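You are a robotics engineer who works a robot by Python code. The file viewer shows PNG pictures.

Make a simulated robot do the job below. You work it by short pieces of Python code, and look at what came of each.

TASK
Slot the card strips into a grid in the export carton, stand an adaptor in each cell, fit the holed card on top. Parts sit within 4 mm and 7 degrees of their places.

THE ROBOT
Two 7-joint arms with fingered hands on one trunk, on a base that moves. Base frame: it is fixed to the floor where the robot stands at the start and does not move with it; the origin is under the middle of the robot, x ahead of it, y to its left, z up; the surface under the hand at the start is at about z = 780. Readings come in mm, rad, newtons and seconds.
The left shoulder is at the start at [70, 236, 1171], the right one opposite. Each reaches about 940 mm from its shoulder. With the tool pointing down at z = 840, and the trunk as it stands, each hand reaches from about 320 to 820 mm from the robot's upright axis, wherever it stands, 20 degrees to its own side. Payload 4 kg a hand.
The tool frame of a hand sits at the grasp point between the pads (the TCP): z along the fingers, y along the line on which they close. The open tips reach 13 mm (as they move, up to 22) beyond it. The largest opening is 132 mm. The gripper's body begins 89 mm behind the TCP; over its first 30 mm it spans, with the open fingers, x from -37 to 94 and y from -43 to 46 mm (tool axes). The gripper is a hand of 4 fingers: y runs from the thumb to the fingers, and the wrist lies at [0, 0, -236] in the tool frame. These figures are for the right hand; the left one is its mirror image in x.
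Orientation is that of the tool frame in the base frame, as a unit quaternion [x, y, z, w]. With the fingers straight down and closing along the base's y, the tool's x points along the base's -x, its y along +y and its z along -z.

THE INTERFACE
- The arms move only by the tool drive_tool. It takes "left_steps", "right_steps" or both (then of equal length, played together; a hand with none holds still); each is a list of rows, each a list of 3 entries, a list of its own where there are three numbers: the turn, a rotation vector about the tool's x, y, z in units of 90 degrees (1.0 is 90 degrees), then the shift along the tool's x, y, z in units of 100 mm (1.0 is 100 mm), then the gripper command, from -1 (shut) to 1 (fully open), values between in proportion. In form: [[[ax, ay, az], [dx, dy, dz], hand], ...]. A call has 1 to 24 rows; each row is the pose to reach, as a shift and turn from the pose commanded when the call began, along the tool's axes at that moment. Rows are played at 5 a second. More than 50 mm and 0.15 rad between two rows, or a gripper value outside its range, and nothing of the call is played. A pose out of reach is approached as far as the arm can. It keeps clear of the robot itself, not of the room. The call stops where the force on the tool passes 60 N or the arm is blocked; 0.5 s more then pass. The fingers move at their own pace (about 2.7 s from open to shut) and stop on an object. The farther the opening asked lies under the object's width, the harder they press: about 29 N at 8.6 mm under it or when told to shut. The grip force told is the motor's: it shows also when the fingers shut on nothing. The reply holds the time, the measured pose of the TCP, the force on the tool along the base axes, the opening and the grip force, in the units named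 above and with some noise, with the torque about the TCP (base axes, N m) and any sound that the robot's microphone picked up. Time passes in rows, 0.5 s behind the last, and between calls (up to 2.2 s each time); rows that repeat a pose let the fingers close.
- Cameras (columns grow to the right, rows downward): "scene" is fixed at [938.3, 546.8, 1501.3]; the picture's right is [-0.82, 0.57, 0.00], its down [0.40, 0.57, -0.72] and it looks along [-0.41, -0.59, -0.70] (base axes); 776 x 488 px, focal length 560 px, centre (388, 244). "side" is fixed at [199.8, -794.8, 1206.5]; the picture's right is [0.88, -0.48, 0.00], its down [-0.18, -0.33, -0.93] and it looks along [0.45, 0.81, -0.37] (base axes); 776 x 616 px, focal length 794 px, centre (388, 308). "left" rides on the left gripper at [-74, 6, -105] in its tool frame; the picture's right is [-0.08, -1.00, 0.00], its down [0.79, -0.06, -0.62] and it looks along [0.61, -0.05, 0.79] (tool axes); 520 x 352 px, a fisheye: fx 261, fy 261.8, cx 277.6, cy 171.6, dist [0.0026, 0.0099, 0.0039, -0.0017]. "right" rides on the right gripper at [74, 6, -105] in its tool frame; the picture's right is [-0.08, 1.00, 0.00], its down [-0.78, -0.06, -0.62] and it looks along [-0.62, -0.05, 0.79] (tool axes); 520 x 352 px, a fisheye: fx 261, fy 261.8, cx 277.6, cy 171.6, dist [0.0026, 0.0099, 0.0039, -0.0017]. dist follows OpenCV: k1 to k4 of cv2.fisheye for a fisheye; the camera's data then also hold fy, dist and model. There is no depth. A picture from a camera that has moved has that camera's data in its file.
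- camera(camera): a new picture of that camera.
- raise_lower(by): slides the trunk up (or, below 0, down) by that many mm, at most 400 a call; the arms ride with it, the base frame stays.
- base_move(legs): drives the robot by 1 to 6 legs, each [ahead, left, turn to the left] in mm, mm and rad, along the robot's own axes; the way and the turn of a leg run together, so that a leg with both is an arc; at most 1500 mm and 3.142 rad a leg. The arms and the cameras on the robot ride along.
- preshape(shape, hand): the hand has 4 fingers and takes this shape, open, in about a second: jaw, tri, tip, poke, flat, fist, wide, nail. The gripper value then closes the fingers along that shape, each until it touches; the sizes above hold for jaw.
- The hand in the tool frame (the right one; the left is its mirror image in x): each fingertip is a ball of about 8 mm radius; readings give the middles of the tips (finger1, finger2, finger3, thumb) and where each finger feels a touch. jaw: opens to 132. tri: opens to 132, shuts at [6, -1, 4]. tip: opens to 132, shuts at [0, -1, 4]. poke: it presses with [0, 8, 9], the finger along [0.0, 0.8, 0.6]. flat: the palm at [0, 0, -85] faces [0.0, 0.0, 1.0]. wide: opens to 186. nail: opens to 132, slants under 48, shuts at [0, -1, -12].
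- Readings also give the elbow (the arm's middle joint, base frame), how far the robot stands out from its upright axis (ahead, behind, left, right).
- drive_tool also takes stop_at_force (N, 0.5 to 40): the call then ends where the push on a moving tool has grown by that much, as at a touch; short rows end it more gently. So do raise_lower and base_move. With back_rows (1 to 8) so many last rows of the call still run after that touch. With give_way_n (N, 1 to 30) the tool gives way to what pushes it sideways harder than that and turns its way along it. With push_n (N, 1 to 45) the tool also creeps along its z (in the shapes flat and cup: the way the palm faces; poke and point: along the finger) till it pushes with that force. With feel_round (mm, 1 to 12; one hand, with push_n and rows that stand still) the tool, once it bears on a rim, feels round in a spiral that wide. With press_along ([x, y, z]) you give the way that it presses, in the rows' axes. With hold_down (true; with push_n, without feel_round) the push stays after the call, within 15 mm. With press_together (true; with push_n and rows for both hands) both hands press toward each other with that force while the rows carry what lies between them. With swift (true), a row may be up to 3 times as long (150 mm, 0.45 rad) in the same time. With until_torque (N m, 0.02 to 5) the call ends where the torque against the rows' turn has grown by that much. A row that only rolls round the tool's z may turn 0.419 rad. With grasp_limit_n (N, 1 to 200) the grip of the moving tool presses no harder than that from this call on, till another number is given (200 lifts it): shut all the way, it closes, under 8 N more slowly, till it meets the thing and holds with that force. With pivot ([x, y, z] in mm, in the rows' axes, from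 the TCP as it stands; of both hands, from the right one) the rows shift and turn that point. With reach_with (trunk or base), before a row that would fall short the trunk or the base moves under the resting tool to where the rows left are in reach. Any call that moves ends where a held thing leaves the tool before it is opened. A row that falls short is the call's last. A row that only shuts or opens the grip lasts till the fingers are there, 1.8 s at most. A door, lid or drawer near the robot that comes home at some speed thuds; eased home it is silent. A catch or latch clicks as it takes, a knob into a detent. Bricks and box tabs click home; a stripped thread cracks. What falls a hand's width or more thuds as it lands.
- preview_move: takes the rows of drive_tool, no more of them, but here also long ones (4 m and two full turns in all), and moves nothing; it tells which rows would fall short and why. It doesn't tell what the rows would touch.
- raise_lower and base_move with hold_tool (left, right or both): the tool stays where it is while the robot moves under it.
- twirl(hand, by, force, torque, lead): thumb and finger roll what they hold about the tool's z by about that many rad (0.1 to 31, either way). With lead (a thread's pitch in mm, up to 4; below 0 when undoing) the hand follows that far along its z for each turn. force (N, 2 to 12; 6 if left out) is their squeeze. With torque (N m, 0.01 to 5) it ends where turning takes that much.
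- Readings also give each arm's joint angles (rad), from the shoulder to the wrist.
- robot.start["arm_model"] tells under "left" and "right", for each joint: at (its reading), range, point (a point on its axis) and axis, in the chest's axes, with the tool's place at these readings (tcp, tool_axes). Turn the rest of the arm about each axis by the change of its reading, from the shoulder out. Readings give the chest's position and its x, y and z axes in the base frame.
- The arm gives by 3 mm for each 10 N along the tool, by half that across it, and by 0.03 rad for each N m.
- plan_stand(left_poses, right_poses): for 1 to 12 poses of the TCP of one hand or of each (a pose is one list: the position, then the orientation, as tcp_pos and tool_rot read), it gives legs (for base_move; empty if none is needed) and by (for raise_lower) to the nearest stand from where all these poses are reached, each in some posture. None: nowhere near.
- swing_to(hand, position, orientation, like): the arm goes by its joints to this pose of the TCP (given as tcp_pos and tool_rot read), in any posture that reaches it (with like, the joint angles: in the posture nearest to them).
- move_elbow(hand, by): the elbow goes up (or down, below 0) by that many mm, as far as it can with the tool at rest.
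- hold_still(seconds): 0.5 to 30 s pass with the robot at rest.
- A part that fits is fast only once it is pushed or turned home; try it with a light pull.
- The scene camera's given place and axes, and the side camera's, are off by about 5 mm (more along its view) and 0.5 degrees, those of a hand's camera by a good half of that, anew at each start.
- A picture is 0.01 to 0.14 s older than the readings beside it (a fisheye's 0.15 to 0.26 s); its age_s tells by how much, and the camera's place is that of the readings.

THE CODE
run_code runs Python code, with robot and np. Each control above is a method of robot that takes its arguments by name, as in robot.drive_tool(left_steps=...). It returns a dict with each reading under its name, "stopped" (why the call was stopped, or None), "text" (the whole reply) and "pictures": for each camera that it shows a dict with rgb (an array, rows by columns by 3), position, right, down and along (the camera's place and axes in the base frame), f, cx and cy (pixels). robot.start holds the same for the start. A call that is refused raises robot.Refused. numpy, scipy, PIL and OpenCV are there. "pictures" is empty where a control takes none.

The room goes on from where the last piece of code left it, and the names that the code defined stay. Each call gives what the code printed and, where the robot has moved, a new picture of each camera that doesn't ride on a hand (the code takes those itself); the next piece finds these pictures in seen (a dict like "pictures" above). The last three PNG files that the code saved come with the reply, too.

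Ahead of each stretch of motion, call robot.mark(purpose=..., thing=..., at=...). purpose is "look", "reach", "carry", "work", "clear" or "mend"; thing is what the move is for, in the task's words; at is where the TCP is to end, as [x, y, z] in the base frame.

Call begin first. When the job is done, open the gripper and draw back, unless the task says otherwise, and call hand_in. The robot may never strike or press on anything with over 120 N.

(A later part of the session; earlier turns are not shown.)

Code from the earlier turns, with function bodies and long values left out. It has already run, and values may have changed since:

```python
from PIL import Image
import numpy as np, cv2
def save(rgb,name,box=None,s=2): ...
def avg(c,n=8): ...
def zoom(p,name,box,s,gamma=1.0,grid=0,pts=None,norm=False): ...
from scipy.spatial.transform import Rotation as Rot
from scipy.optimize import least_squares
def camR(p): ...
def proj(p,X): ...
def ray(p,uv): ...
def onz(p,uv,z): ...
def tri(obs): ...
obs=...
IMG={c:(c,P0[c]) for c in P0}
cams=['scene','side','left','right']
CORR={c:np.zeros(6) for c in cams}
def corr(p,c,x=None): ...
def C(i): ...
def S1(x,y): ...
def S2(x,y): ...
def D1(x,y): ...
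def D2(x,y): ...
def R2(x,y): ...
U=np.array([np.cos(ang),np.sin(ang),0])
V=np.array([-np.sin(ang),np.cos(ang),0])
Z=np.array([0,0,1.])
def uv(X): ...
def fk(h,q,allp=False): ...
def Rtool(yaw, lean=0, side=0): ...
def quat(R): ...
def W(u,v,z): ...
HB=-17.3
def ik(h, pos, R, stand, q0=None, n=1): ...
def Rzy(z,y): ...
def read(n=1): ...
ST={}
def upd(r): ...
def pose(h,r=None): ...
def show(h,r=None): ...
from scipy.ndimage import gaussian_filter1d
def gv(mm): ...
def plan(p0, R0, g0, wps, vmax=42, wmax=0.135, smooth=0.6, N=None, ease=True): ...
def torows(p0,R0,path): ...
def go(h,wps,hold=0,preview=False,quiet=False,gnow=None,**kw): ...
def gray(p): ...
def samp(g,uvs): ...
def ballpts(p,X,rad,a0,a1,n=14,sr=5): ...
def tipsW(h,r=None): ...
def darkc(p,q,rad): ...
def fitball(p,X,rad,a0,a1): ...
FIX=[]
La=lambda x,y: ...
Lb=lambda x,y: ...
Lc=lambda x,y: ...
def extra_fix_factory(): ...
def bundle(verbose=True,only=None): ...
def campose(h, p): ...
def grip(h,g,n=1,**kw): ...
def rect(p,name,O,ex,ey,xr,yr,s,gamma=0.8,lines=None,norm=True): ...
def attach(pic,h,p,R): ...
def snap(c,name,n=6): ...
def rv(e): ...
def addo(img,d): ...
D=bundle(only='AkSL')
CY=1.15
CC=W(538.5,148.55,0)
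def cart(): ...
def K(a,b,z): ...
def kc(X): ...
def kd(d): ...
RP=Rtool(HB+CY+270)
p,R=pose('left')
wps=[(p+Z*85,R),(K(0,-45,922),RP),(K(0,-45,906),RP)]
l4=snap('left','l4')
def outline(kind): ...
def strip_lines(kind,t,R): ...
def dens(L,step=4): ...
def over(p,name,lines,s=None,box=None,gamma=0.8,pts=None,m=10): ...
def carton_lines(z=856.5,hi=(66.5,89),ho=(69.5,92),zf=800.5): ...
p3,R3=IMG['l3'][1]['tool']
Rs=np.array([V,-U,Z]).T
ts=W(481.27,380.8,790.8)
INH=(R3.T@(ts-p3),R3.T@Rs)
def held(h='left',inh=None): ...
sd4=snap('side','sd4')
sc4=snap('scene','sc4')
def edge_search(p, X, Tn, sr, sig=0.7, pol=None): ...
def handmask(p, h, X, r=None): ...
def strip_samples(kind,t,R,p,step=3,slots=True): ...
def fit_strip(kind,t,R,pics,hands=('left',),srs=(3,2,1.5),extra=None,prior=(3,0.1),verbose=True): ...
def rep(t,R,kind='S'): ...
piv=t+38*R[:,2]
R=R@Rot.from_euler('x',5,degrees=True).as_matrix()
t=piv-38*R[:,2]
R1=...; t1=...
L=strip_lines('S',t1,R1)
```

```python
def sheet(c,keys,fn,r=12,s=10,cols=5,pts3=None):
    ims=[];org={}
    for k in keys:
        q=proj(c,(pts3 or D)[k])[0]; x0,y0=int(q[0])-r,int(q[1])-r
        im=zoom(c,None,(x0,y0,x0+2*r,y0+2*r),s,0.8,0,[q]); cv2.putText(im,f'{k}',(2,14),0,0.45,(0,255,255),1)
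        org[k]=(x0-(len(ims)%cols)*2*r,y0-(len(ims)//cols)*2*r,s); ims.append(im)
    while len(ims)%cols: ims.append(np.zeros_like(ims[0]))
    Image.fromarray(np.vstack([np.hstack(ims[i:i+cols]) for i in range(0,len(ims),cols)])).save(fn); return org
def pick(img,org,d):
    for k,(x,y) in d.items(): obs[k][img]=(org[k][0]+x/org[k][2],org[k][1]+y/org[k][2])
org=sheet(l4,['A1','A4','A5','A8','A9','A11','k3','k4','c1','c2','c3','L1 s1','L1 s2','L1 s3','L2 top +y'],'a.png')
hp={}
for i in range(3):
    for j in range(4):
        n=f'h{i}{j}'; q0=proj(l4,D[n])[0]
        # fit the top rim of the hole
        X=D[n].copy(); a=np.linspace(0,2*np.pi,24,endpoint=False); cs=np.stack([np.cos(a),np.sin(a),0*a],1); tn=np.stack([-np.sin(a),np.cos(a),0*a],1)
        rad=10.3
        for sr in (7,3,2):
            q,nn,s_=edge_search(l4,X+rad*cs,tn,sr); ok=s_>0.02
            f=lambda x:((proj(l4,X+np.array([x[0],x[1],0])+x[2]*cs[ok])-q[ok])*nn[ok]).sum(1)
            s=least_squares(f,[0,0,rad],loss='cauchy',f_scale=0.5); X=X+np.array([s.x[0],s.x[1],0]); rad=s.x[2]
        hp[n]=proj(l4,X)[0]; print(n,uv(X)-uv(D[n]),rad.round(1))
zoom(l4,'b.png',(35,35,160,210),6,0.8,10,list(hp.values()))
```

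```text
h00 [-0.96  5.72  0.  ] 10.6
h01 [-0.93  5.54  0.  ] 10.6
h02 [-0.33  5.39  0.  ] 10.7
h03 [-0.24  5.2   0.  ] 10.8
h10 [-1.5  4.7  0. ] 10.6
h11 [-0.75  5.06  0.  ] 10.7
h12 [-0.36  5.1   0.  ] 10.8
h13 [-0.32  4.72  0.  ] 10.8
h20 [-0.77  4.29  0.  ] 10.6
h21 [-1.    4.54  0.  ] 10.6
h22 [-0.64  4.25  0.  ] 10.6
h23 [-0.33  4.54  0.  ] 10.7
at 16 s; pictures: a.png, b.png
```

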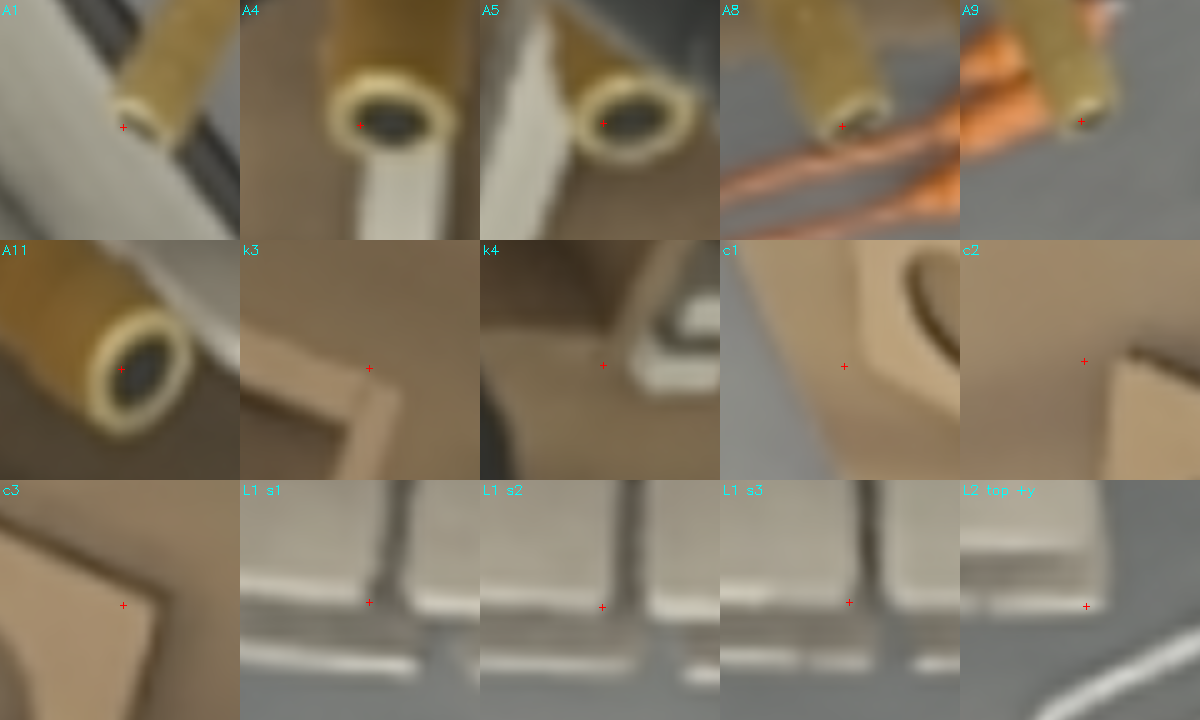

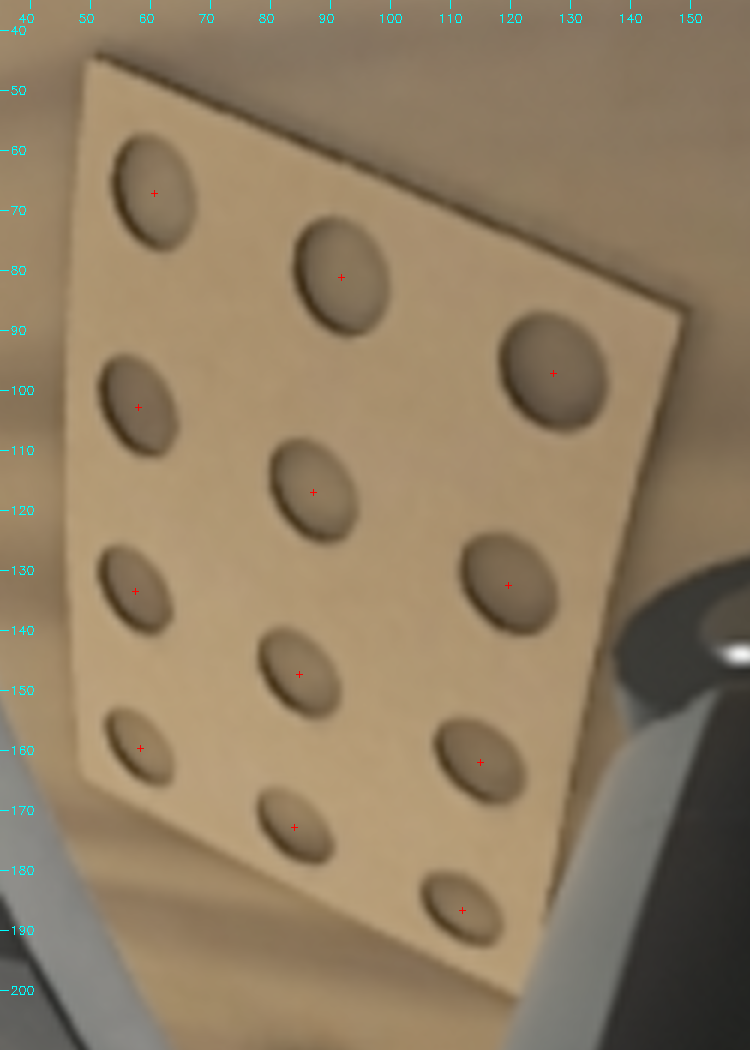

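```python
for n in hp: obs[n]['l4']=tuple(hp[n])
pick('l4',org,{'A1':(139,128),'A4':(390,119),'A5':(632,118),'A8':(860,122),'A9':(1094,119),'A11':(140,371),'k3':(404,388),'c1':(870,366),'c2':(1117,358),'c3':(160,604),'L1 s1':(390,600),'L1 s2':(624,605),'L1 s3':(868,603),'L2 top +y':(1103,605)})
D=bundle(only='AkSLc')
p=IMG['l4'][1]; print(uv(p['position0']-p['position']))
```

```text
cost 93.27982988025903 607
scene [  6.04   1.11 -12.14] [ 0.34  0.36 -0.18]
side [0.45 0.98 1.32] [-0.08 -0.27 -0.14]
left [ 0.65  1.28 -0.99] [ 0.13  0.22 -0.02]
right [-1.23 -1.42  4.29] [-0.05 -0.07 -0.09]
   left [-0.12  0.05  0.06] [ 0.03  0.02 -0.  ]
   right [ 0.05  0.21 -0.13] [0.03 0.03 0.06]
   l1 [ 0.35  0.23 -0.11] [ 0.02 -0.04 -0.02]
   r1 [ 0.32 -0.52  0.14] [-0.06 -0.09 -0.06]
   l2 [-0.3  -0.26  0.01] [-0.02  0.02  0.  ]
   l3 [ 0.14 -0.06  0.16] [-0.01 -0.02  0.  ]
   l4 [-0.97  0.2  -0.15] [0.   0.09 0.02]
A1 [ 765.11 -175.35  860.56] {'scene': [-0.1, 0.1], 'side': [-0.1, -0.0], 'r1': [0.3, -0.4], 'l4': [-0.5, -0.2]}
A2 [783.76 -72.18 860.55] {'scene': [-0.2, 0.1], 'side': [-0.4, 0.2], 'right': [-0.2, 0.7], 'r1': [0.5, -0.4]}
A3 [753.58  10.82 860.55] {'scene': [0.1, -0.1], 'side': [-0.0, 0.1], 'right': [0.1, 0.5], 'r1': [0.5, -0.5]}
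A4 [654.01  90.93 860.55] {'scene': [0.1, 0.0], 'side': [-0.1, 0.2], 'right': [-0.0, 0.3], 'r1': [0.5, -0.6], 'l4': [-1.4, 0.5]}
A5 [644.09 165.84 860.54] {'scene': [0.1, 0.0], 'side': [-0.0, -0.0], 'right': [0.0, 0.3], 'r1': [0.6, -0.6], 'l4': [-1.4, 0.4]}
A6 [700.28 238.51 860.53] {'scene': [0.2, -0.2], 'side': [-0.1, 0.0], 'right': [-0.2, 0.4], 'l1': [0.4, 0.1], 'l2': [-0.2, -0.1], 'l3': [0.2, -0.1]}
A7 [767.62 246.95 860.55] {'scene': [0.0, 0.1], 'side': [0.2, 0.0], 'right': [0.3, 0.2], 'l1': [0.4, 0.5], 'l2': [-0.2, -0.4], 'l3': [-0.1, -0.0]}
A8 [728.14 372.2  860.56] {'scene': [-0.1, 0.2], 'side': [-0.1, -0.0], 'r1': [0.4, -0.7], 'l4': [-0.9, 0.4]}
A9 [755.09 443.37 860.56] {'scene': [0.1, 0.1], 'side': [-0.0, 0.3], 'l4': [-0.7, 0.2]}
A10 [633.6  433.63 860.53] {'scene': [0.0, 0.2], 'side': [-0.1, -0.4], 'l1': [0.7, 0.7]}
A11 [530.6  275.15 860.57] {'scene': [0.0, -0.2], 'side': [-0.4, 0.2], 'right': [-0.3, 0.2], 'l1': [0.7, 0.5], 'l2': [-0.6, -0.6], 'l3': [0.3, -0.3], 'l4': [-1.0, 0.2]}
A12 [455.26 -29.96 860.55] {'scene': [-0.2, -0.0], 'side': [-0.1, -0.0]}
c1 [ 658.07 -208.42  793.37] {'scene': [-0.4, -0.2], 'side': [-0.1, -0.1], 'right': [-0.2, 0.6], 'l4': [-1.0, -0.1]}
c2 [ 498.68 -136.76  793.37] {'scene': [-0.1, 0.0], 'side': [0.0, -0.1], 'l4': [-1.3, 0.2]}
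c3 [551.44 -18.13 793.37] {'scene': [-0.3, 0.4], 'side': [0.2, -0.4], 'right': [-0.4, -0.2], 'l4': [-1.5, 0.2]}
c4 [711.18 -89.75 793.36] {'scene': [-0.1, 0.1], 'side': [-0.1, -0.3], 'right': [-0.5, 0.2]}
k1 [609.3   58.4  857.31] {'scene': [-0.4, -0.3], 'side': [0.1, -0.0], 'right': [0.2, -0.1]}
k2 [471.    57.2  857.26] {'scene': [-0.1, -0.4], 'side': [-0.0, -0.6], 'left': [-0.1, 0.3]}
k3 [466.43 240.05 857.39] {'scene': [-0.1, -0.3], 'side': [-0.3, 0.2], 'right': [0.0, -0.0], 'left': [-0.9, -0.8], 'l1': [0.6, 0.4], 'l2': [-0.5, -0.3], 'l3': [0.7, -0.3], 'l4': [-1.7, -0.6]}
k4 [606.06 243.26 857.32] {'scene': [-0.1, 0.0], 'side': [0.1, -0.1], 'right': [-0.1, -0.2]}
L1 top -y [791.8   23.04 836.51] {'scene': [0.1, -0.2], 'side': [0.1, 0.3], 'right': [0.3, 0.5]}
L1 top +y [792.74 196.94 836.43] {'scene': [0.2, -0.1], 'side': [0.1, -0.2], 'right': [-0.1, 0.3]}
L1 s1 [792.69  65.5  836.45] {'scene': [-0.1, -0.2], 'side': [0.1, -0.2], 'right': [-0.1, 0.1], 'l4': [-0.9, 0.1]}
L1 s2 [792.64 109.92 836.44] {'scene': [0.1, -0.2], 'side': [0.2, -0.2], 'right': [0.2, 0.0], 'l4': [-1.0, 0.2]}
L1 s3 [792.69 154.99 836.46] {'scene': [0.1, -0.2], 'side': [0.3, -0.2], 'right': [0.0, 0.1], 'l4': [-0.9, -0.1]}
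L2 top -y [813.    29.84 836.5 ] {'scene': [0.1, -0.1], 'side': [0.1, 0.1], 'right': [0.2, 0.2]}
L2 top +y [811.61 203.74 836.48] {'scene': [0.3, 0.0], 'side': [0.3, -0.2], 'right': [-0.3, 0.0], 'l4': [-0.8, 0.1]}
L2 s1 [812.9   71.84 836.46] {'scene': [-0.1, -0.3], 'side': [0.0, 0.0], 'right': [0.2, 0.3]}
L2 s2 [812.53 116.76 836.45] {'scene': [0.0, -0.2], 'side': [0.1, -0.1], 'right': [0.1, 0.2]}
L2 s3 [812.38 161.93 836.43] {'scene': [-0.1, -0.1], 'side': [-0.0, -0.3], 'right': [-0.1, 0.0]}
S1 +y [480.95 445.21 836.54] {'scene': [0.0, 0.1], 'side': [-0.1, 0.0], 'right': [-0.6, -0.2], 'l1': [0.9, 0.3]}
S2 +y [536.05 445.01 836.6 ] {'scene': [0.0, -0.1], 'side': [-0.1, 0.4], 'right': [-0.8, -0.3], 'l1': [1.1, 0.6], 'l2': [-0.9, -1.0]}
S3 +y [591.02 445.13 836.52] {'scene': [0.1, -0.1], 'side': [-0.1, 0.2], 'right': [-0.4, 0.0], 'l1': [0.9, 0.4], 'l2': [-0.5, -0.6], 'l3': [-0.1, -0.1]}
S1 -y [481.01 317.59 836.51] {'scene': [-0.2, -0.1], 'side': [-0.0, 0.1], 'l1': [0.6, 0.3]}
S2 -y [536.37 317.02 836.42] {'scene': [0.2, -0.3], 'right': [-0.0, 0.4]}
S3 -y [591.49 317.59 836.51] {'scene': [-0.2, 0.2], 'side': [0.0, -0.1], 'l2': [-0.5, -0.3], 'l3': [0.1, -0.3]}
S1 s2 [480.95 403.86 836.48] {'scene': [-0.2, 0.1], 'side': [0.0, -0.2], 'right': [-0.2, -0.1], 'l1': [0.7, 0.4]}
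S2 s2 [535.99 403.99 836.51] {'scene': [-0.2, 0.1], 'side': [0.1, 0.0], 'right': [-0.1, 0.0], 'l1': [0.7, 0.4]}
S3 s2 [591.1  404.04 836.45] {'scene': [-0.1, 0.0], 'side': [0.1, -0.1], 'right': [0.2, -0.1], 'l1': [1.0, 0.3], 'l2': [-0.6, -0.4], 'l3': [-0.1, -0.1]}
S3 s1 [591.02 358.94 836.44] {'scene': [0.1, 0.0], 'side': [0.1, -0.2], 'l1': [0.6, 0.4], 'l2': [-0.5, -0.5], 'l3': [0.2, -0.1]}
clip a [650.97 306.66 802.78] {'scene': [0.0, -0.0], 'side': [-0.2, 0.2], 'l1': [0.7, 0.4]}
clip b [705.92 306.95 802.98] {'scene': [-0.0, 0.1], 'side': [-0.1, 0.1], 'l1': [0.5, 0.4]}
clip d [705.89 455.38 802.79] {'scene': [0.1, -0.0], 'side': [0.1, -0.0]}
l1 [ 0.73 -0.4 ];l1 [2.43 0.25];l1 [-0.18  0.29];l1 [ 0.16 -0.77];r1 [-0.06 -0.29];r1 [-1.49  0.68];r1 [0.09 0.7 ];r1 [-1.17 -0.11];[ 0.29  0.79 -0.35]
at 16 s; pictures: none, as the robot has not moved
```

```python
import inspect
HP={}
def bundle(verbose=True,only=None,sp=1.2,sr_=0.0025):
    names=[n for n in obs if len(obs[n])>=2]
    X0=np.array([tri([(corr(IMG[i][1],IMG[i][0]),q) for i,q in obs[n].items()])[0] for n in names])
    ims=[i for i in IMG if any(i in obs[n] for n in names) or any(f[0]==i for f in FIX)]; hand=[i for i in ims if IMG[i][0] in('left','right')]
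    byim={i:([k for k,n in enumerate(names) if i in obs[n]],np.array([obs[n][i] for n in names if i in obs[n]])) for i in ims}
    sig={i:np.array([0.3 if (n[0] in 'Ah') else 0.5 for n in names if i in obs[n]])[:,None] for i in ims}
    groups=[[k for k,n in enumerate(names) if n[0]=='A' and n[1:].isdigit()],[k for k,n in enumerate(names) if n[0] in 'hc' and n[1:].isdigit()],[k for k,n in enumerate(names) if n[0]=='k' and n[1:].isdigit()],[k for k,n in enumerate(names) if n[0] in 'SL']]
    def f(x):
        r=[];Cc=x[:24].reshape(4,6);H=x[24:24+6*len(hand)].reshape(-1,6);X=x[24+6*len(hand):].reshape(-1,3)
        for k,c in enumerate(cams):
            s=1 if k<2 else 0.55
            r+=[Cc[k,:3]/(np.array([3.5,3.5,7])*s),Cc[k,3:]/(0.006*s)]
        for h in H: r+=[h[:3]/sp,h[3:]/sr_]
        for i in ims:
            c,p=IMG[i]; idx,q=byim[i]
            xx=Cc[cams.index(c)]+(H[hand.index(i)] if i in hand else 0)
            if idx: r.append(((proj(corr(p,c,xx),X[idx])-q)/sig[i]).ravel())
            fx=[f_ for f_ in FIX if f_[0]==i]
            if fx: r.append(((proj(corr(p,c,Cc[cams.index(c)]),[f_[1] for f_ in fx])-np.array([f_[2] for f_ in fx]))/np.array([f_[3] for f_ in fx])[:,None]).ravel())
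        for g,s in zip(groups,[.1,.1,.15,.25]):
            if g: r.append((X[g,2]-X[g,2].mean())/s)
        hh=[k for k,n in enumerate(names) if n in('h00','h03','h20','h23')]
        r.append([(np.linalg.norm(X[hh[0]]-X[hh[3]])+np.linalg.norm(X[hh[1]]-X[hh[2]])-2*np.hypot(135,90))/0.5])
        return np.concatenate(r)
    x0=np.concatenate([np.concatenate([CORR[c] for c in cams]),np.zeros(6*len(hand)),X0.ravel()])
    s=least_squares(f,x0,loss='soft_l1',f_scale=2,x_scale='jac',max_nfev=25)
    for k,c in enumerate(cams): CORR[c]=s.x[6*k:6*k+6]
    Dn=dict(zip(names,s.x[24+6*len(hand):].reshape(-1,3)))
    print('cost',s.cost,len(s.fun))
    for c in cams: print(c,CORR[c][:3],np.degrees(CORR[c][3:]))
    for i,h in zip(hand,s.x[24:24+6*len(hand)].reshape(-1,6)):
        HP[i]=h; Rc=camR(IMG[i][1]).T; print('  ',i,uv(Rc@h[:3]),np.degrees(uv(-Rc@h[3:])))
    if verbose:
        for n in names:
            if n[0]=='h' or (only and n[0] not in only): continue
            print(n,uv(Dn[n]),{i:np.round(proj(CF(i),Dn[n])[0]-q,1).tolist() for i,q in obs[n].items()})
        for f_ in FIX: print(f_[0],proj(C(f_[0]),f_[1])[0]-f_[2],end=';')
    return Dn
def CF(i): return corr(IMG[i][1],IMG[i][0],CORR[IMG[i][0]]+HP.get(i,0))
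D=bundle(only='AkL')
```

```text
cost 86.03963513985343 607
scene [  5.62   1.35 -12.03] [ 0.31  0.36 -0.18]
side [0.86 1.25 0.94] [-0.09 -0.27 -0.13]
left [ 0.7   1.3  -0.65] [ 0.08  0.14 -0.04]
right [-1.4  -1.43  3.97] [ 0.02  0.01 -0.07]
   left [-0.25  0.74  0.14] [-0.03  0.06 -0.03]
   right [0.33 0.74 0.41] [-0.11  0.03  0.04]
   l1 [ 0.5  -0.42  0.39] [-0.01 -0.02 -0.01]
   r1 [-0.92  0.44 -1.47] [ 0.14 -0.07  0.01]
   l2 [-0.33 -0.04 -0.09] [ 0.01  0.02 -0.02]
   l3 [ 0.36 -0.31 -0.29] [-0.04 -0.01 -0.01]
   l4 [ 0.48 -1.91  0.84] [-0.11  0.03 -0.03]
A1 [ 765.41 -175.84  860.48] {'scene': [-0.1, 0.1], 'side': [-0.1, -0.0], 'r1': [-0.3, 0.3], 'l4': [0.2, -0.3]}
A2 [784.1  -72.66 860.47] {'scene': [-0.2, 0.1], 'side': [-0.3, 0.2], 'right': [-0.0, 0.2], 'r1': [-0.1, 0.3]}
A3 [753.91  10.4  860.46] {'scene': [0.2, -0.1], 'side': [-0.0, 0.1], 'right': [0.2, 0.0], 'r1': [-0.1, 0.2]}
A4 [654.3   90.42 860.47] {'scene': [0.1, -0.0], 'side': [-0.1, 0.2], 'right': [-0.1, 0.0], 'r1': [-0.2, -0.0], 'l4': [0.2, 0.1]}
A5 [644.4  165.32 860.46] {'scene': [0.0, -0.0], 'side': [0.0, 0.0], 'right': [-0.1, 0.1], 'r1': [-0.0, -0.1], 'l4': [0.0, 0.0]}
A6 [700.61 238.18 860.45] {'scene': [0.2, -0.2], 'side': [-0.1, 0.0], 'right': [-0.1, 0.2], 'l1': [-0.0, -0.3], 'l2': [0.0, 0.2], 'l3': [0.1, 0.1]}
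A7 [767.97 246.61 860.47] {'scene': [0.0, 0.1], 'side': [0.2, 0.0], 'right': [0.3, 0.1], 'l1': [-0.0, 0.2], 'l2': [-0.0, -0.2], 'l3': [-0.2, 0.1]}
A8 [728.46 371.77 860.47] {'scene': [-0.1, 0.1], 'side': [-0.1, -0.0], 'r1': [0.0, -0.3], 'l4': [-0.2, 0.2]}
A9 [755.42 443.11 860.49] {'scene': [0.1, 0.1], 'side': [-0.0, 0.3], 'l4': [-0.0, 0.1]}
A10 [633.97 433.27 860.45] {'scene': [-0.0, 0.1], 'side': [-0.0, -0.4], 'l1': [-0.1, 0.1]}
A11 [530.89 274.97 860.47] {'scene': [0.1, -0.1], 'side': [-0.4, 0.2], 'right': [-0.1, 0.2], 'l1': [0.1, 0.1], 'l2': [0.0, -0.1], 'l3': [0.0, 0.0], 'l4': [0.0, 0.0]}
A12 [455.55 -30.48 860.46] {'scene': [-0.2, -0.0], 'side': [-0.1, -0.0]}
k1 [609.64  58.12 857.13] {'scene': [-0.4, -0.2], 'side': [0.1, -0.0], 'right': [0.3, -0.3]}
k2 [471.24  56.67 857.08] {'scene': [-0.1, -0.4], 'side': [-0.1, -0.5], 'left': [0.1, 0.0]}
k3 [466.72 239.91 857.2 ] {'scene': [-0.0, -0.1], 'side': [-0.3, 0.1], 'right': [0.2, -0.0], 'left': [-0.5, -1.2], 'l1': [-0.0, 0.0], 'l2': [-0.0, 0.2], 'l3': [0.2, -0.1], 'l4': [-0.5, -0.4]}
k4 [606.37 242.96 857.14] {'scene': [-0.1, 0.1], 'side': [0.1, -0.1], 'right': [0.0, -0.3]}
L1 top -y [792.18  22.65 836.39] {'scene': [0.0, -0.2], 'side': [0.1, 0.3], 'right': [0.4, 0.1]}
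L1 top +y [793.09 196.59 836.31] {'scene': [0.2, -0.0], 'side': [0.1, -0.2], 'right': [-0.1, 0.1]}
L1 s1 [793.03  65.05 836.32] {'scene': [-0.1, -0.2], 'side': [0.1, -0.1], 'right': [-0.0, -0.3], 'l4': [0.1, 0.0]}
L1 s2 [792.98 109.48 836.32] {'scene': [0.1, -0.2], 'side': [0.2, -0.1], 'right': [0.2, -0.3], 'l4': [0.1, 0.1]}
L1 s3 [793.03 154.56 836.34] {'scene': [0.1, -0.3], 'side': [0.3, -0.2], 'right': [0.1, -0.2], 'l4': [0.2, -0.2]}
L2 top -y [813.38  29.44 836.38] {'scene': [0.0, -0.1], 'side': [0.2, 0.1], 'right': [0.4, -0.2]}
L2 top +y [811.95 203.33 836.35] {'scene': [0.3, 0.0], 'side': [0.3, -0.2], 'right': [-0.3, -0.2], 'l4': [0.2, -0.0]}
L2 s1 [813.28  71.46 836.34] {'scene': [-0.1, -0.3], 'side': [0.1, 0.0], 'right': [0.3, -0.1]}
L2 s2 [812.9  116.39 836.33] {'scene': [0.0, -0.2], 'side': [0.1, -0.1], 'right': [0.2, -0.1]}
L2 s3 [812.74 161.57 836.31] {'scene': [-0.1, -0.1], 'side': [0.0, -0.3], 'right': [-0.0, -0.2]}
l1 [ 0.12 -0.41];l1 [1.85 0.37];l1 [-0.73  0.5 ];l1 [-0.22 -0.66];r1 [ 0.28 -0.37];r1 [-1.14  0.49];r1 [0.44 0.43];r1 [-0.26 -0.42];
at 16 s; pictures: none, as the robot has not moved
```

```python
l4=CF('l4'); sc=C('scene'); sd=C('side'); sd4=C('sd4'); sc4=C('sc4')
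CAR=dict(z=857.1,a=66.5,b=89.0,w=3.0)
def rim_samples(step=5):
    out=[]  # (side index, in/out, s)
    for sx,ax in((1,0),(-1,0),(1,1),(-1,1)):
        Lh=CAR['b'] if ax==0 else CAR['a']
        for io in(0,1):
            for s in np.arange(-Lh+4,Lh-3,step): out.append((sx,ax,io,s))
    return np.array(out)
def rimX(S,x=np.zeros(7)):
    a=np.radians(HB+CY)+x[3]; cu=np.array([np.cos(a),np.sin(a),0]); cv=np.array([-np.sin(a),np.cos(a),0])
    off=S[:,0]*(np.where(S[:,1]==0,CAR['a']+x[4],CAR['b']+x[5])+S[:,2]*(CAR['w']+x[6]))
    A=np.where(S[:,1]==0,off,S[:,3]); B=np.where(S[:,1]==0,S[:,3],off)
    return K(x[0],x[1],CAR['z']+x[2])+A[:,None]*cu+B[:,None]*cv,np.where(S[:,1:2]==0,cv,cu)
def fit_rim(pics,hands,free,srs=(2.5,2,1.5),x=None,sig=(3,3,1.5,0.01,2,2,1)):
    S=rim_samples(); x=np.zeros(7) if x is None else x; sg=np.array(sig,float)*np.where(np.array(free)>0,1,1e-4)
    for sr in srs:
        M=[]
        for p,hs in zip(pics,hands):
            X,Tn=rimX(S,x); q,n,s=edge_search(p,X,Tn,sr,0.6); ok=s>0.035
            for h in hs: ok&=~handmask(p,h,X)
            M.append((p,S[ok],q[ok],n[ok]))
        f=lambda x:np.concatenate([x/sg]+[((proj(p,rimX(S_,x)[0])-q)*n).sum(1)/0.5 for p,S_,q,n in M])
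        x=least_squares(f,x,loss='cauchy',x_scale=sg).x
    for p,S_,q,n in M:
        e=((proj(p,rimX(S_,x)[0])-q)*n).sum(1)
        print('   ',[(int(m.sum()),round(float(np.median(e[m])),1)) for sx,ax in((1,0),(-1,0),(1,1),(-1,1)) for io in(0,1) for m in[(S_[:,0]==sx)&(S_[:,1]==ax)&(S_[:,2]==io)] if m.sum()])
    return x
x=fit_rim([l4],[('left',)],[1,1,0,1,1,1,1]); print(x,np.degrees(x[3]))
x2=fit_rim([l4,CF('right'),CF('r1'),CF('left')],[('left',),(),(),()],[1,1,1,1,1,1,1]); print(x2,np.degrees(x2[3]))
CC=K(x[0],x[1],0); CY+=np.degrees(x[3]); CAR['a']+=x[4]; CAR['b']+=x[5]; CAR['w']+=x[6]; print(uv(CC),CY,CAR)
def carton_lines(zf=801.3):
    f=lambda a_,b_,z:np.array([K(a*a_,b*b_,z) for a,b in[(1,1),(1,-1),(-1,-1),(-1,1),(1,1)]])
    return [f(CAR['a']+CAR['w'],CAR['b']+CAR['w'],CAR['z']),f(CAR['a'],CAR['b'],CAR['z']),f(CAR['a'],CAR['b'],zf)]
over(l4,'c.png',carton_lines(),box=(195,0,500,215))
zoom(l4,'a.png',(255,170,300,250),12,0.7,10)
over(sd,'b.png',carton_lines())
```

```text
[(5, -0.3), (3, 0.3), (35, -0.0), (24, 0.1), (26, 0.0), (25, 0.0), (12, -0.1), (12, 0.1)]
[ 0.09  0.87 -0.   -0.   -0.67 -0.67  1.26] -0.13502378882201393
    [(5, -0.4), (3, 0.3), (35, -0.1), (24, -0.2), (26, 0.1), (25, -0.0), (12, -0.5), (12, 0.0)]
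    [(30, 0.1), (35, -0.0), (32, -0.3), (29, 0.2), (19, -0.1), (20, 0.1), (25, -0.0), (25, 0.1)]
    [(35, 0.0), (35, -0.2), (7, -0.3), (8, -0.3), (5, 0.3), (5, 0.4)]
    [(35, 0.7), (31, 0.4), (1, 0.2), (12, -0.1), (1, -0.7)]
[ 0.2   1.11 -0.49 -0.   -0.56 -0.58  1.46] -0.11389171214396068
[538.58 149.43   0.  ] 1.014976211177986 {'z': 857.1, 'a': np.float64(65.83433832578595), 'b': np.float64(88.32615272202257), 'w': np.float64(4.255474734904127)}
box (195, 0, 500, 215) s 4.098360655737705
box (253, 273, 419, 408) s 7.530120481927711
at 16 s; pictures: c.png, a.png, b.png
```

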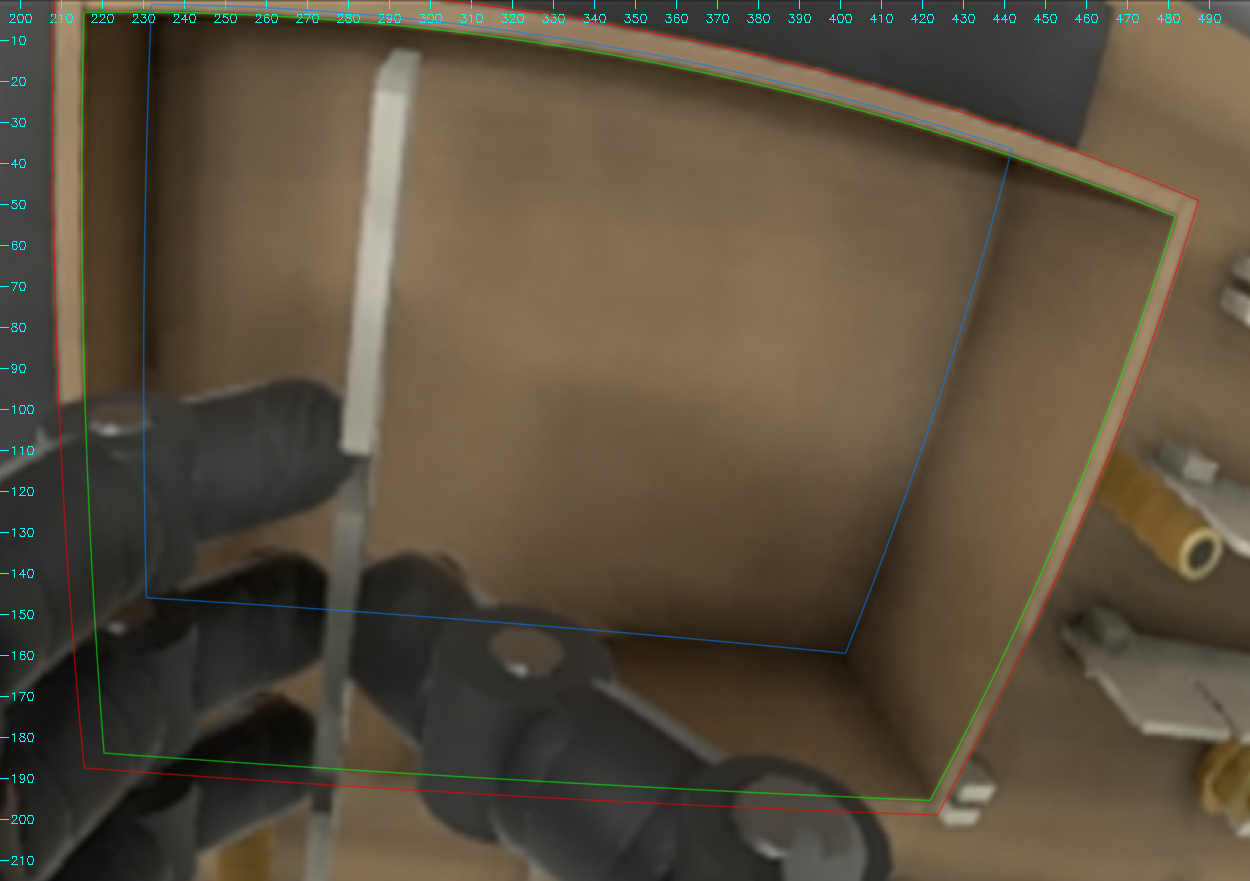

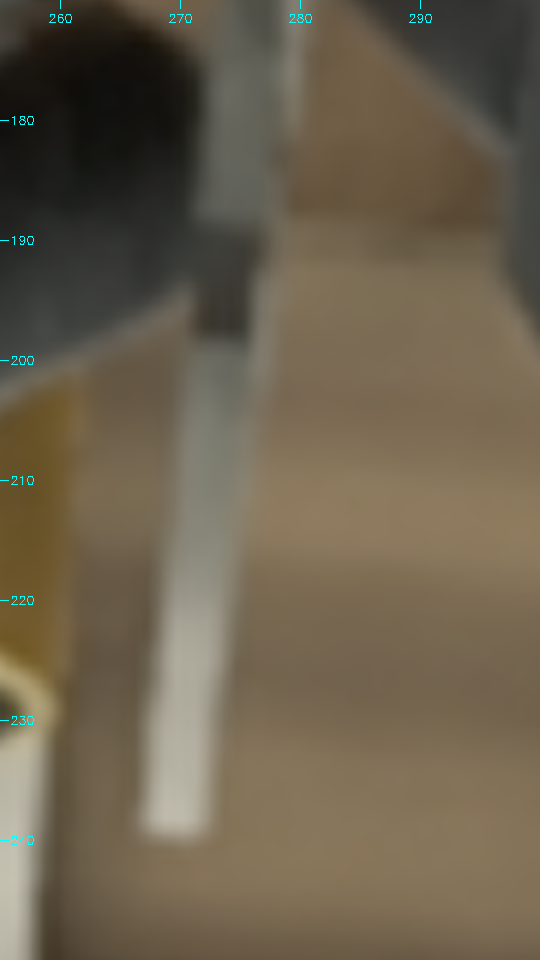

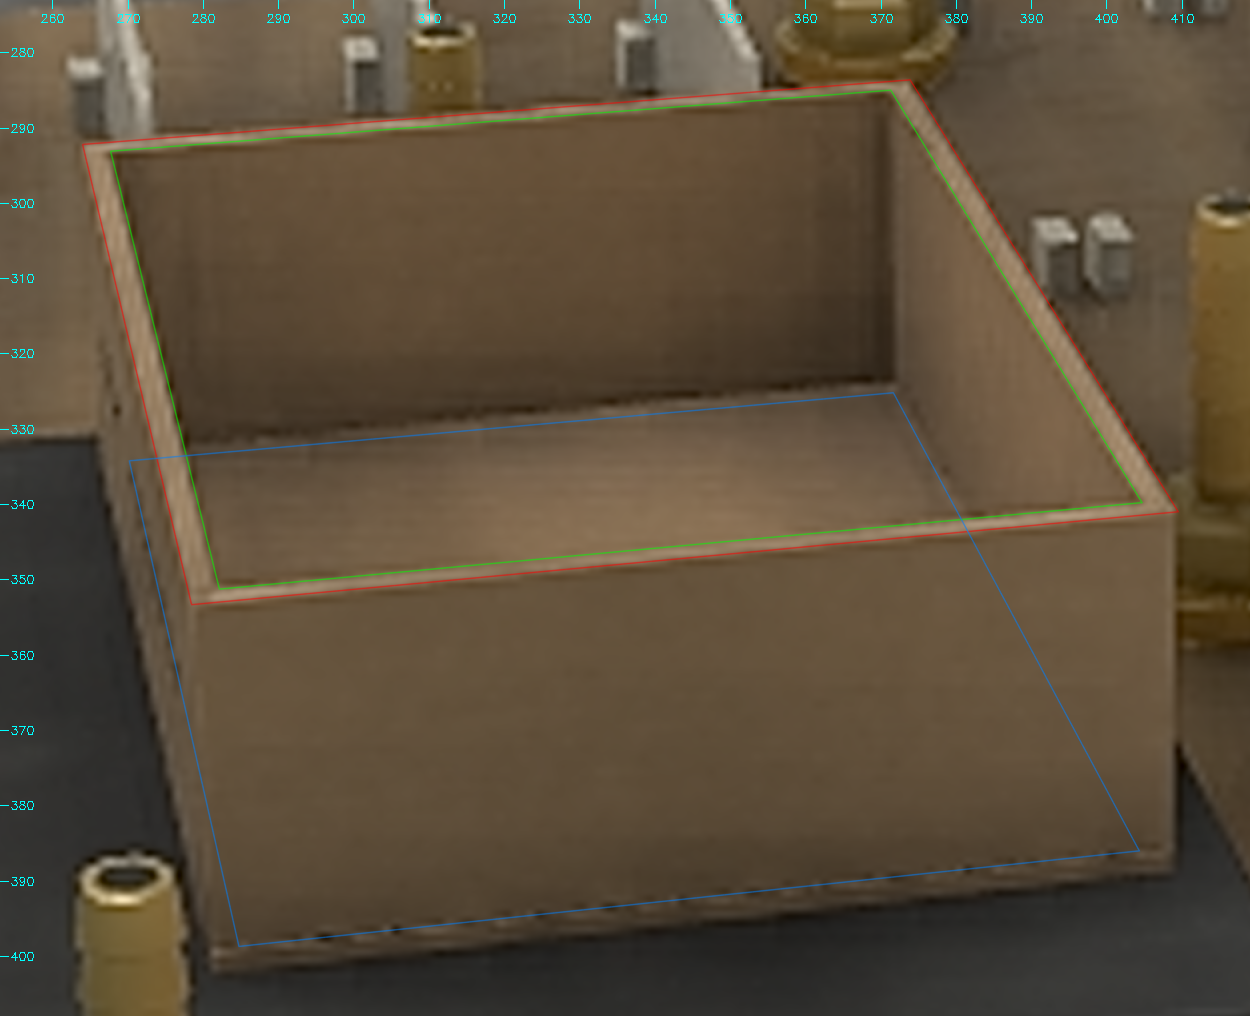

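```python
CAR.update(a=66.0,b=88.5,w=4.0); ZF=802.3
def fit_pts(t,R,ex,prior=(3,0.1)):
    piv=np.array([0,0,38.])
    def mk(x):
        R1=R@Rot.from_rotvec(x[3:]).as_matrix(); return t+R@piv+R@x[:3]-R1@piv,R1
    def f(x):
        t1,R1=mk(x); return np.concatenate([x[:3]/prior[0],x[3:]/prior[1]]+[(proj(p,t1+R1@np.array(X,float))[0]-q)*w for p,X,q,w in ex])
    s=least_squares(f,np.zeros(6)); print('res',s.fun[6:].round(1)); return mk(s.x)
ex=[(l4,(63.5,0,45),(290.5,22.8),2),(l4,(-63.5,0,45),(269.67,239.7),2),(l4,(65.5,0,6),(294.4,12.3),2),(l4,(26,0,45),(281.7,110.8),2),(l4,(-19,0,45),(274.3,188.5),2),(l4,(-26,0,45),(273.5,198.2),2)]
t,R=held(); t1,R1=fit_pts(t,R,ex); rep(t1,R1)
t2,R2=fit_strip('S',t1,R1,[sd4,sc4],extra=ex,srs=(2,1.5)); rep(t2,R2)
t3,R3_=fit_strip('S',t2,R2,[sd4,sc4],srs=(2,1.5)); rep(t3,R3_)
t4,R4=fit_strip('S',t2,R2,[sd4,sc4,l4],extra=ex,srs=(1.5,1.2)); rep(t4,R4)
L=strip_lines('S',t2,R2)
over(l4,'a.png',L,box=(255,0,320,130)); over(sd4,'b.png',L); over(sc4,'c.png',L)
```

```text
res [-0.2 -0.  -0.2 -0.5 -0.1  0.2  0.3 -0.4  0.1  0.6 -0.1  0.1]
plain edge [  2.44 -43.99 863.54] slotted edge [  2.76 -47.89 908.37] yaw 0.12 pitch -0.39 tilt -4.97
  n 90 med 0.2;  n 88 med 0.2;
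plain edge [  1.97 -42.7  863.03] slotted edge [  2.4  -47.85 907.73] yaw 0.17 pitch -0.53 tilt -6.58
  n 90 med 0.17;  n 84 med 0.18;
plain edge [  2.04 -42.76 862.91] slotted edge [  2.5  -44.71 907.86] yaw 0.22 pitch -0.57 tilt -2.5
  n 76 med 0.15;  n 88 med 0.25;  n 49 med 0.16;
plain edge [  1.85 -43.02 862.98] slotted edge [  2.28 -48.03 907.7 ] yaw 0.01 pitch -0.55 tilt -6.4
box (255, 0, 320, 130) s 8.461538461538462
box (268, 272, 407, 339) s 8.992805755395683
box (324, 173, 419, 232) s 12
at 16 s; pictures: a.png, b.png, c.png
```

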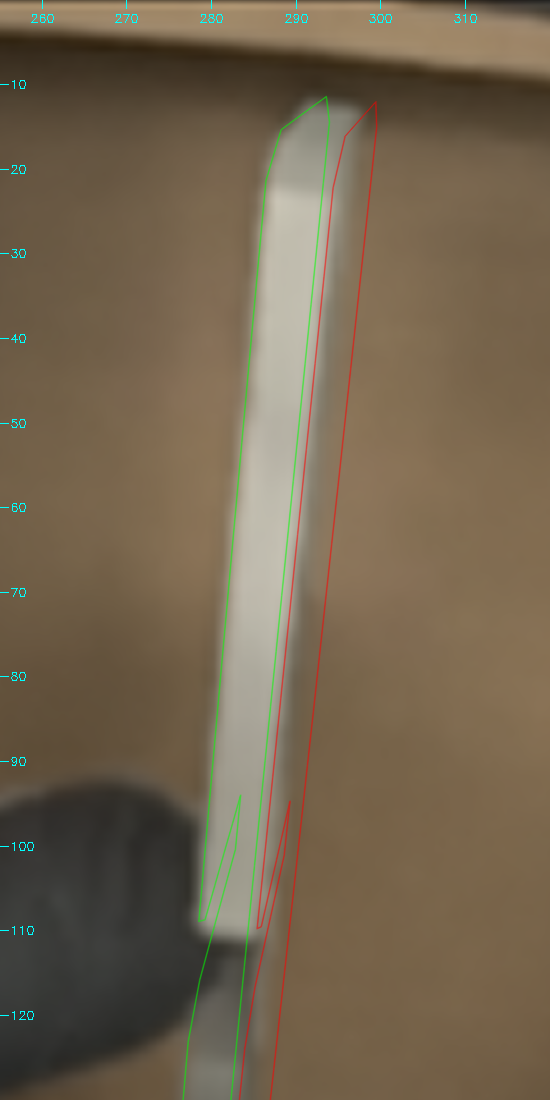

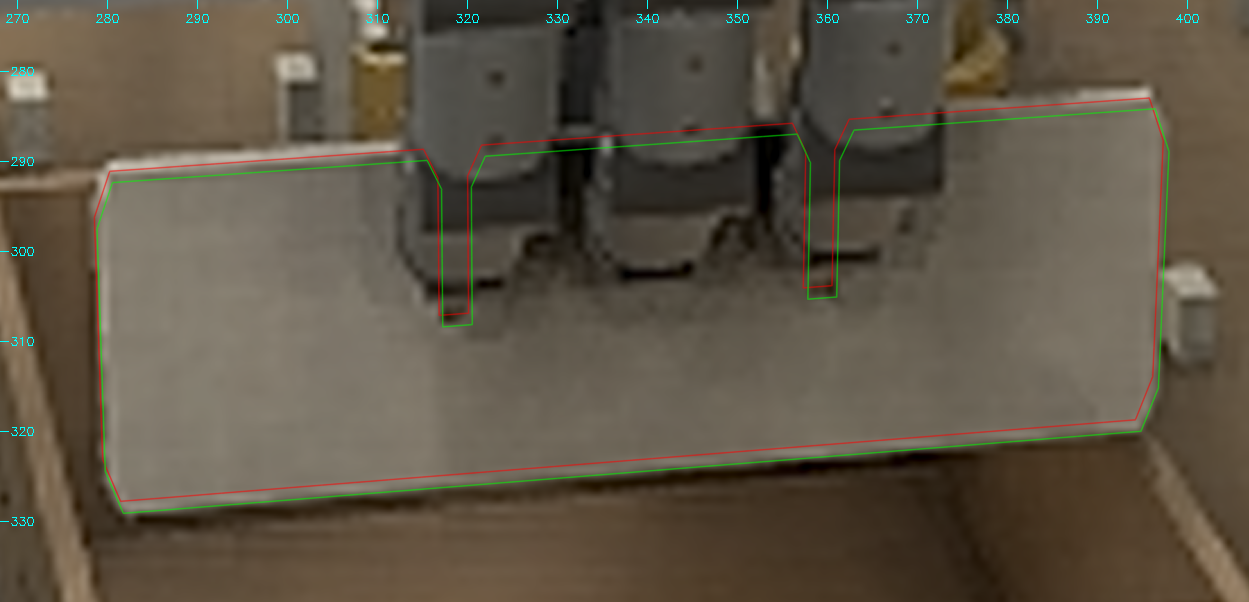

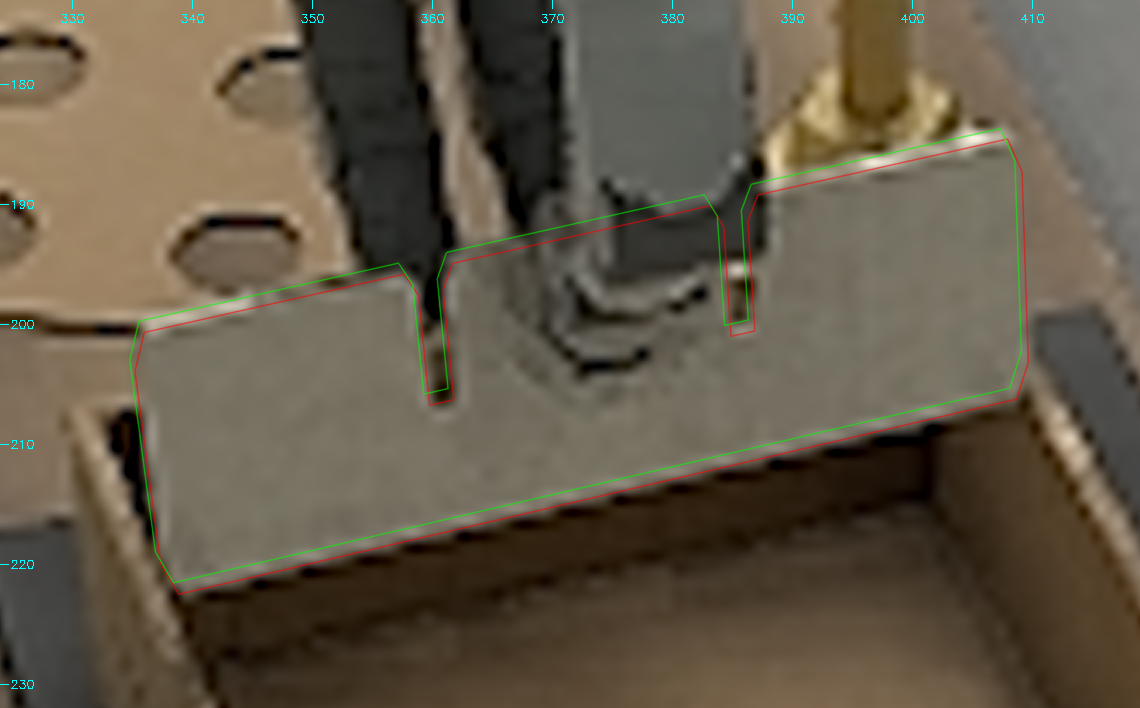

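```python
def locate(name,hands=None,srs=(6,3,2,1.5),x=None,use_tops=(),quiet=False):
    c,p=IMG[name]; hands=hands if hands is not None else (c,); S=rim_samples(4); X,Tn=rimX(S)
    x=np.zeros(6) if x is None else x; sg=np.array([1.5]*3+[0.002]*3)
    for sr in srs:
        pc=corr(p,c,CORR[c]+x); ok=np.ones(len(X),bool)
        for h in hands: ok&=~handmask(C(name),h,X,p.get('reading'))
        if sr>3:
            # coarse: slide the whole rim pattern
            g=gray(pc); best=None
            Si=S[(S[:,2]==0)&ok]; So=Si.copy(); Sm=Si.copy(); Sm[:,2]=0.5; So[:,2]=1.45; Si[:,2]=-0.45
            Xs=[rimX(s_)[0] for s_ in(Si,Sm,So)]
            for du in np.arange(-4,4.1,0.8):
                for dv in np.arange(-4,4.1,0.8):
                    d=W(du,dv,0); qs=[proj(pc,X_-d) for X_ in Xs]; inside=(qs[1][:,0]>2)&(qs[1][:,0]<518)&(qs[1][:,1]>2)&(qs[1][:,1]<315)
                    v=[samp(g,q_) for q_ in qs]; sc_=(np.clip(2*v[1]-v[0]-v[2],-60,60)*inside).sum()
                    if best is None or sc_>best[0]: best=(sc_,d)
            x[:3]+=camR(p)@best[1]; continue
        q,n,s=edge_search(pc,X,Tn,sr,0.6); ok&=(s>0.035)&(q[:,1]<312)
        f=lambda y:np.concatenate([y/sg,((proj(corr(p,c,CORR[c]+y),X[ok])-q[ok])*n[ok]).sum(1)/0.6])
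        sol=least_squares(f,x,loss='cauchy',x_scale=sg); x=sol.x
    HP[name]=x; Rc=camR(p).T
    if not quiet: print(name,'offset',kd(Rc@x[:3]),np.degrees(kd(-Rc@x[3:])),'n',[int((ok&(S[:,0]==sx)&(S[:,1]==ax)).sum()) for sx,ax in((1,0),(-1,0),(1,1),(-1,1))],'med',np.median(np.abs(sol.fun[6:]*.6)).round(2))
    return CF(name)
def truetool(name):
    a,b=C(name),CF(name); G=camR(b).T@camR(a); p,R=IMG[name][1]['tool']
    return b['position']+G@(p-a['position']),G@R
def target_for(name,t,R,td,Rd):
    # tool reading that takes the part from (t,R) to (td,Rd)
    pt,Rt=truetool(name); G=Rd@R.T; pn=td+G@(pt-t); p,Rr=IMG[name][1]['tool']
    return p+(pn-pt),G@Rr
h0=HP['l4'].copy(); locate('l4'); HP['l4']=h0
t1=t1+np.array([0,0,-0.4]); R1=Rot.from_rotvec(np.radians(0.1)*cart()[1]).as_matrix()@R1; rep(t1,R1)
pt,Rt=truetool('l4'); INH=(Rt.T@(t1-pt),Rt.T@R1); print(INH[0],np.degrees(Rot.from_matrix(INH[1]@np.diag([-1,1,-1.])).as_rotvec()))
cu,cv=cart(); RSd=np.array([-cu,-cv,Z]).T
pn,Rn=target_for('l4',t1,R1,K(0,-45,859.5),RSd); print(kc(pn),kc(pose('left')[0]))
r=go('left',[(pn,Rn)],N=2,hold=1)
snap('left','l5'); l5=locate('l5')
pt,Rt=truetool('l5'); t,R=pt+Rt@INH[0],Rt@INH[1]; rep(t,R)
over(l5,'a.png',carton_lines(ZF)+strip_lines('S',t,R),box=(195,0,500,250))
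over(l5,'b.png',strip_lines('S',t,R),box=(255,0,320,130))
```

```text
l4 offset [ 0.21 -2.29  0.67] [-0.   -0.02 -0.06] n [11, 73, 63, 29] med 0.19
plain edge [  2.44 -43.99 863.14] slotted edge [  2.83 -47.89 907.97] yaw 0.12 pitch -0.49 tilt -4.97
[-0.51 -3.65 41.84] [ 5.1  -0.33  0.27]
[ -0.12 -42.75 900.71] [  2.69 -45.37 904.2 ]
left t 16.4 stop None uvz [538.07 106.84 900.3 ] y [0.024, -0.996, 0.088] z [0.006, -0.088, -0.996] F [0.0, 0.5, -0.5] open 0.6 gf 12.3
   tips [[-23.2, 6.4, 5.3], [0.3, 7.3, 5.1], [23.1, 8.3, 4.9], [-0.8, -8.0, 3.1]] q [1.948, 0.115, -1.852, 1.862, -1.148, 0.265, 1.785]
    left_touch [[-23.0, 1.4, 3.4], [-0.6, 0.3, 4.6], [23.3, 2.2, 4.0], [0.2, -1.0, 3.7]]
   err [-1.14  0.16 -0.41] [-0.08  0.1   0.08]
l5 offset [1.36 4.49 0.63] [-0.21 -0.31 -0.17] n [11, 69, 63, 13] med 0.12
plain edge [  0.57 -38.9  859.35] slotted edge [  0.39 -38.76 904.35] yaw -0.05 pitch 0.24 tilt 0.17
box (195, 0, 500, 250) s 4.098360655737705
box (255, 0, 320, 130) s 8.461538461538462
at 16 s; pictures: scene, side, a.png, b.png
```

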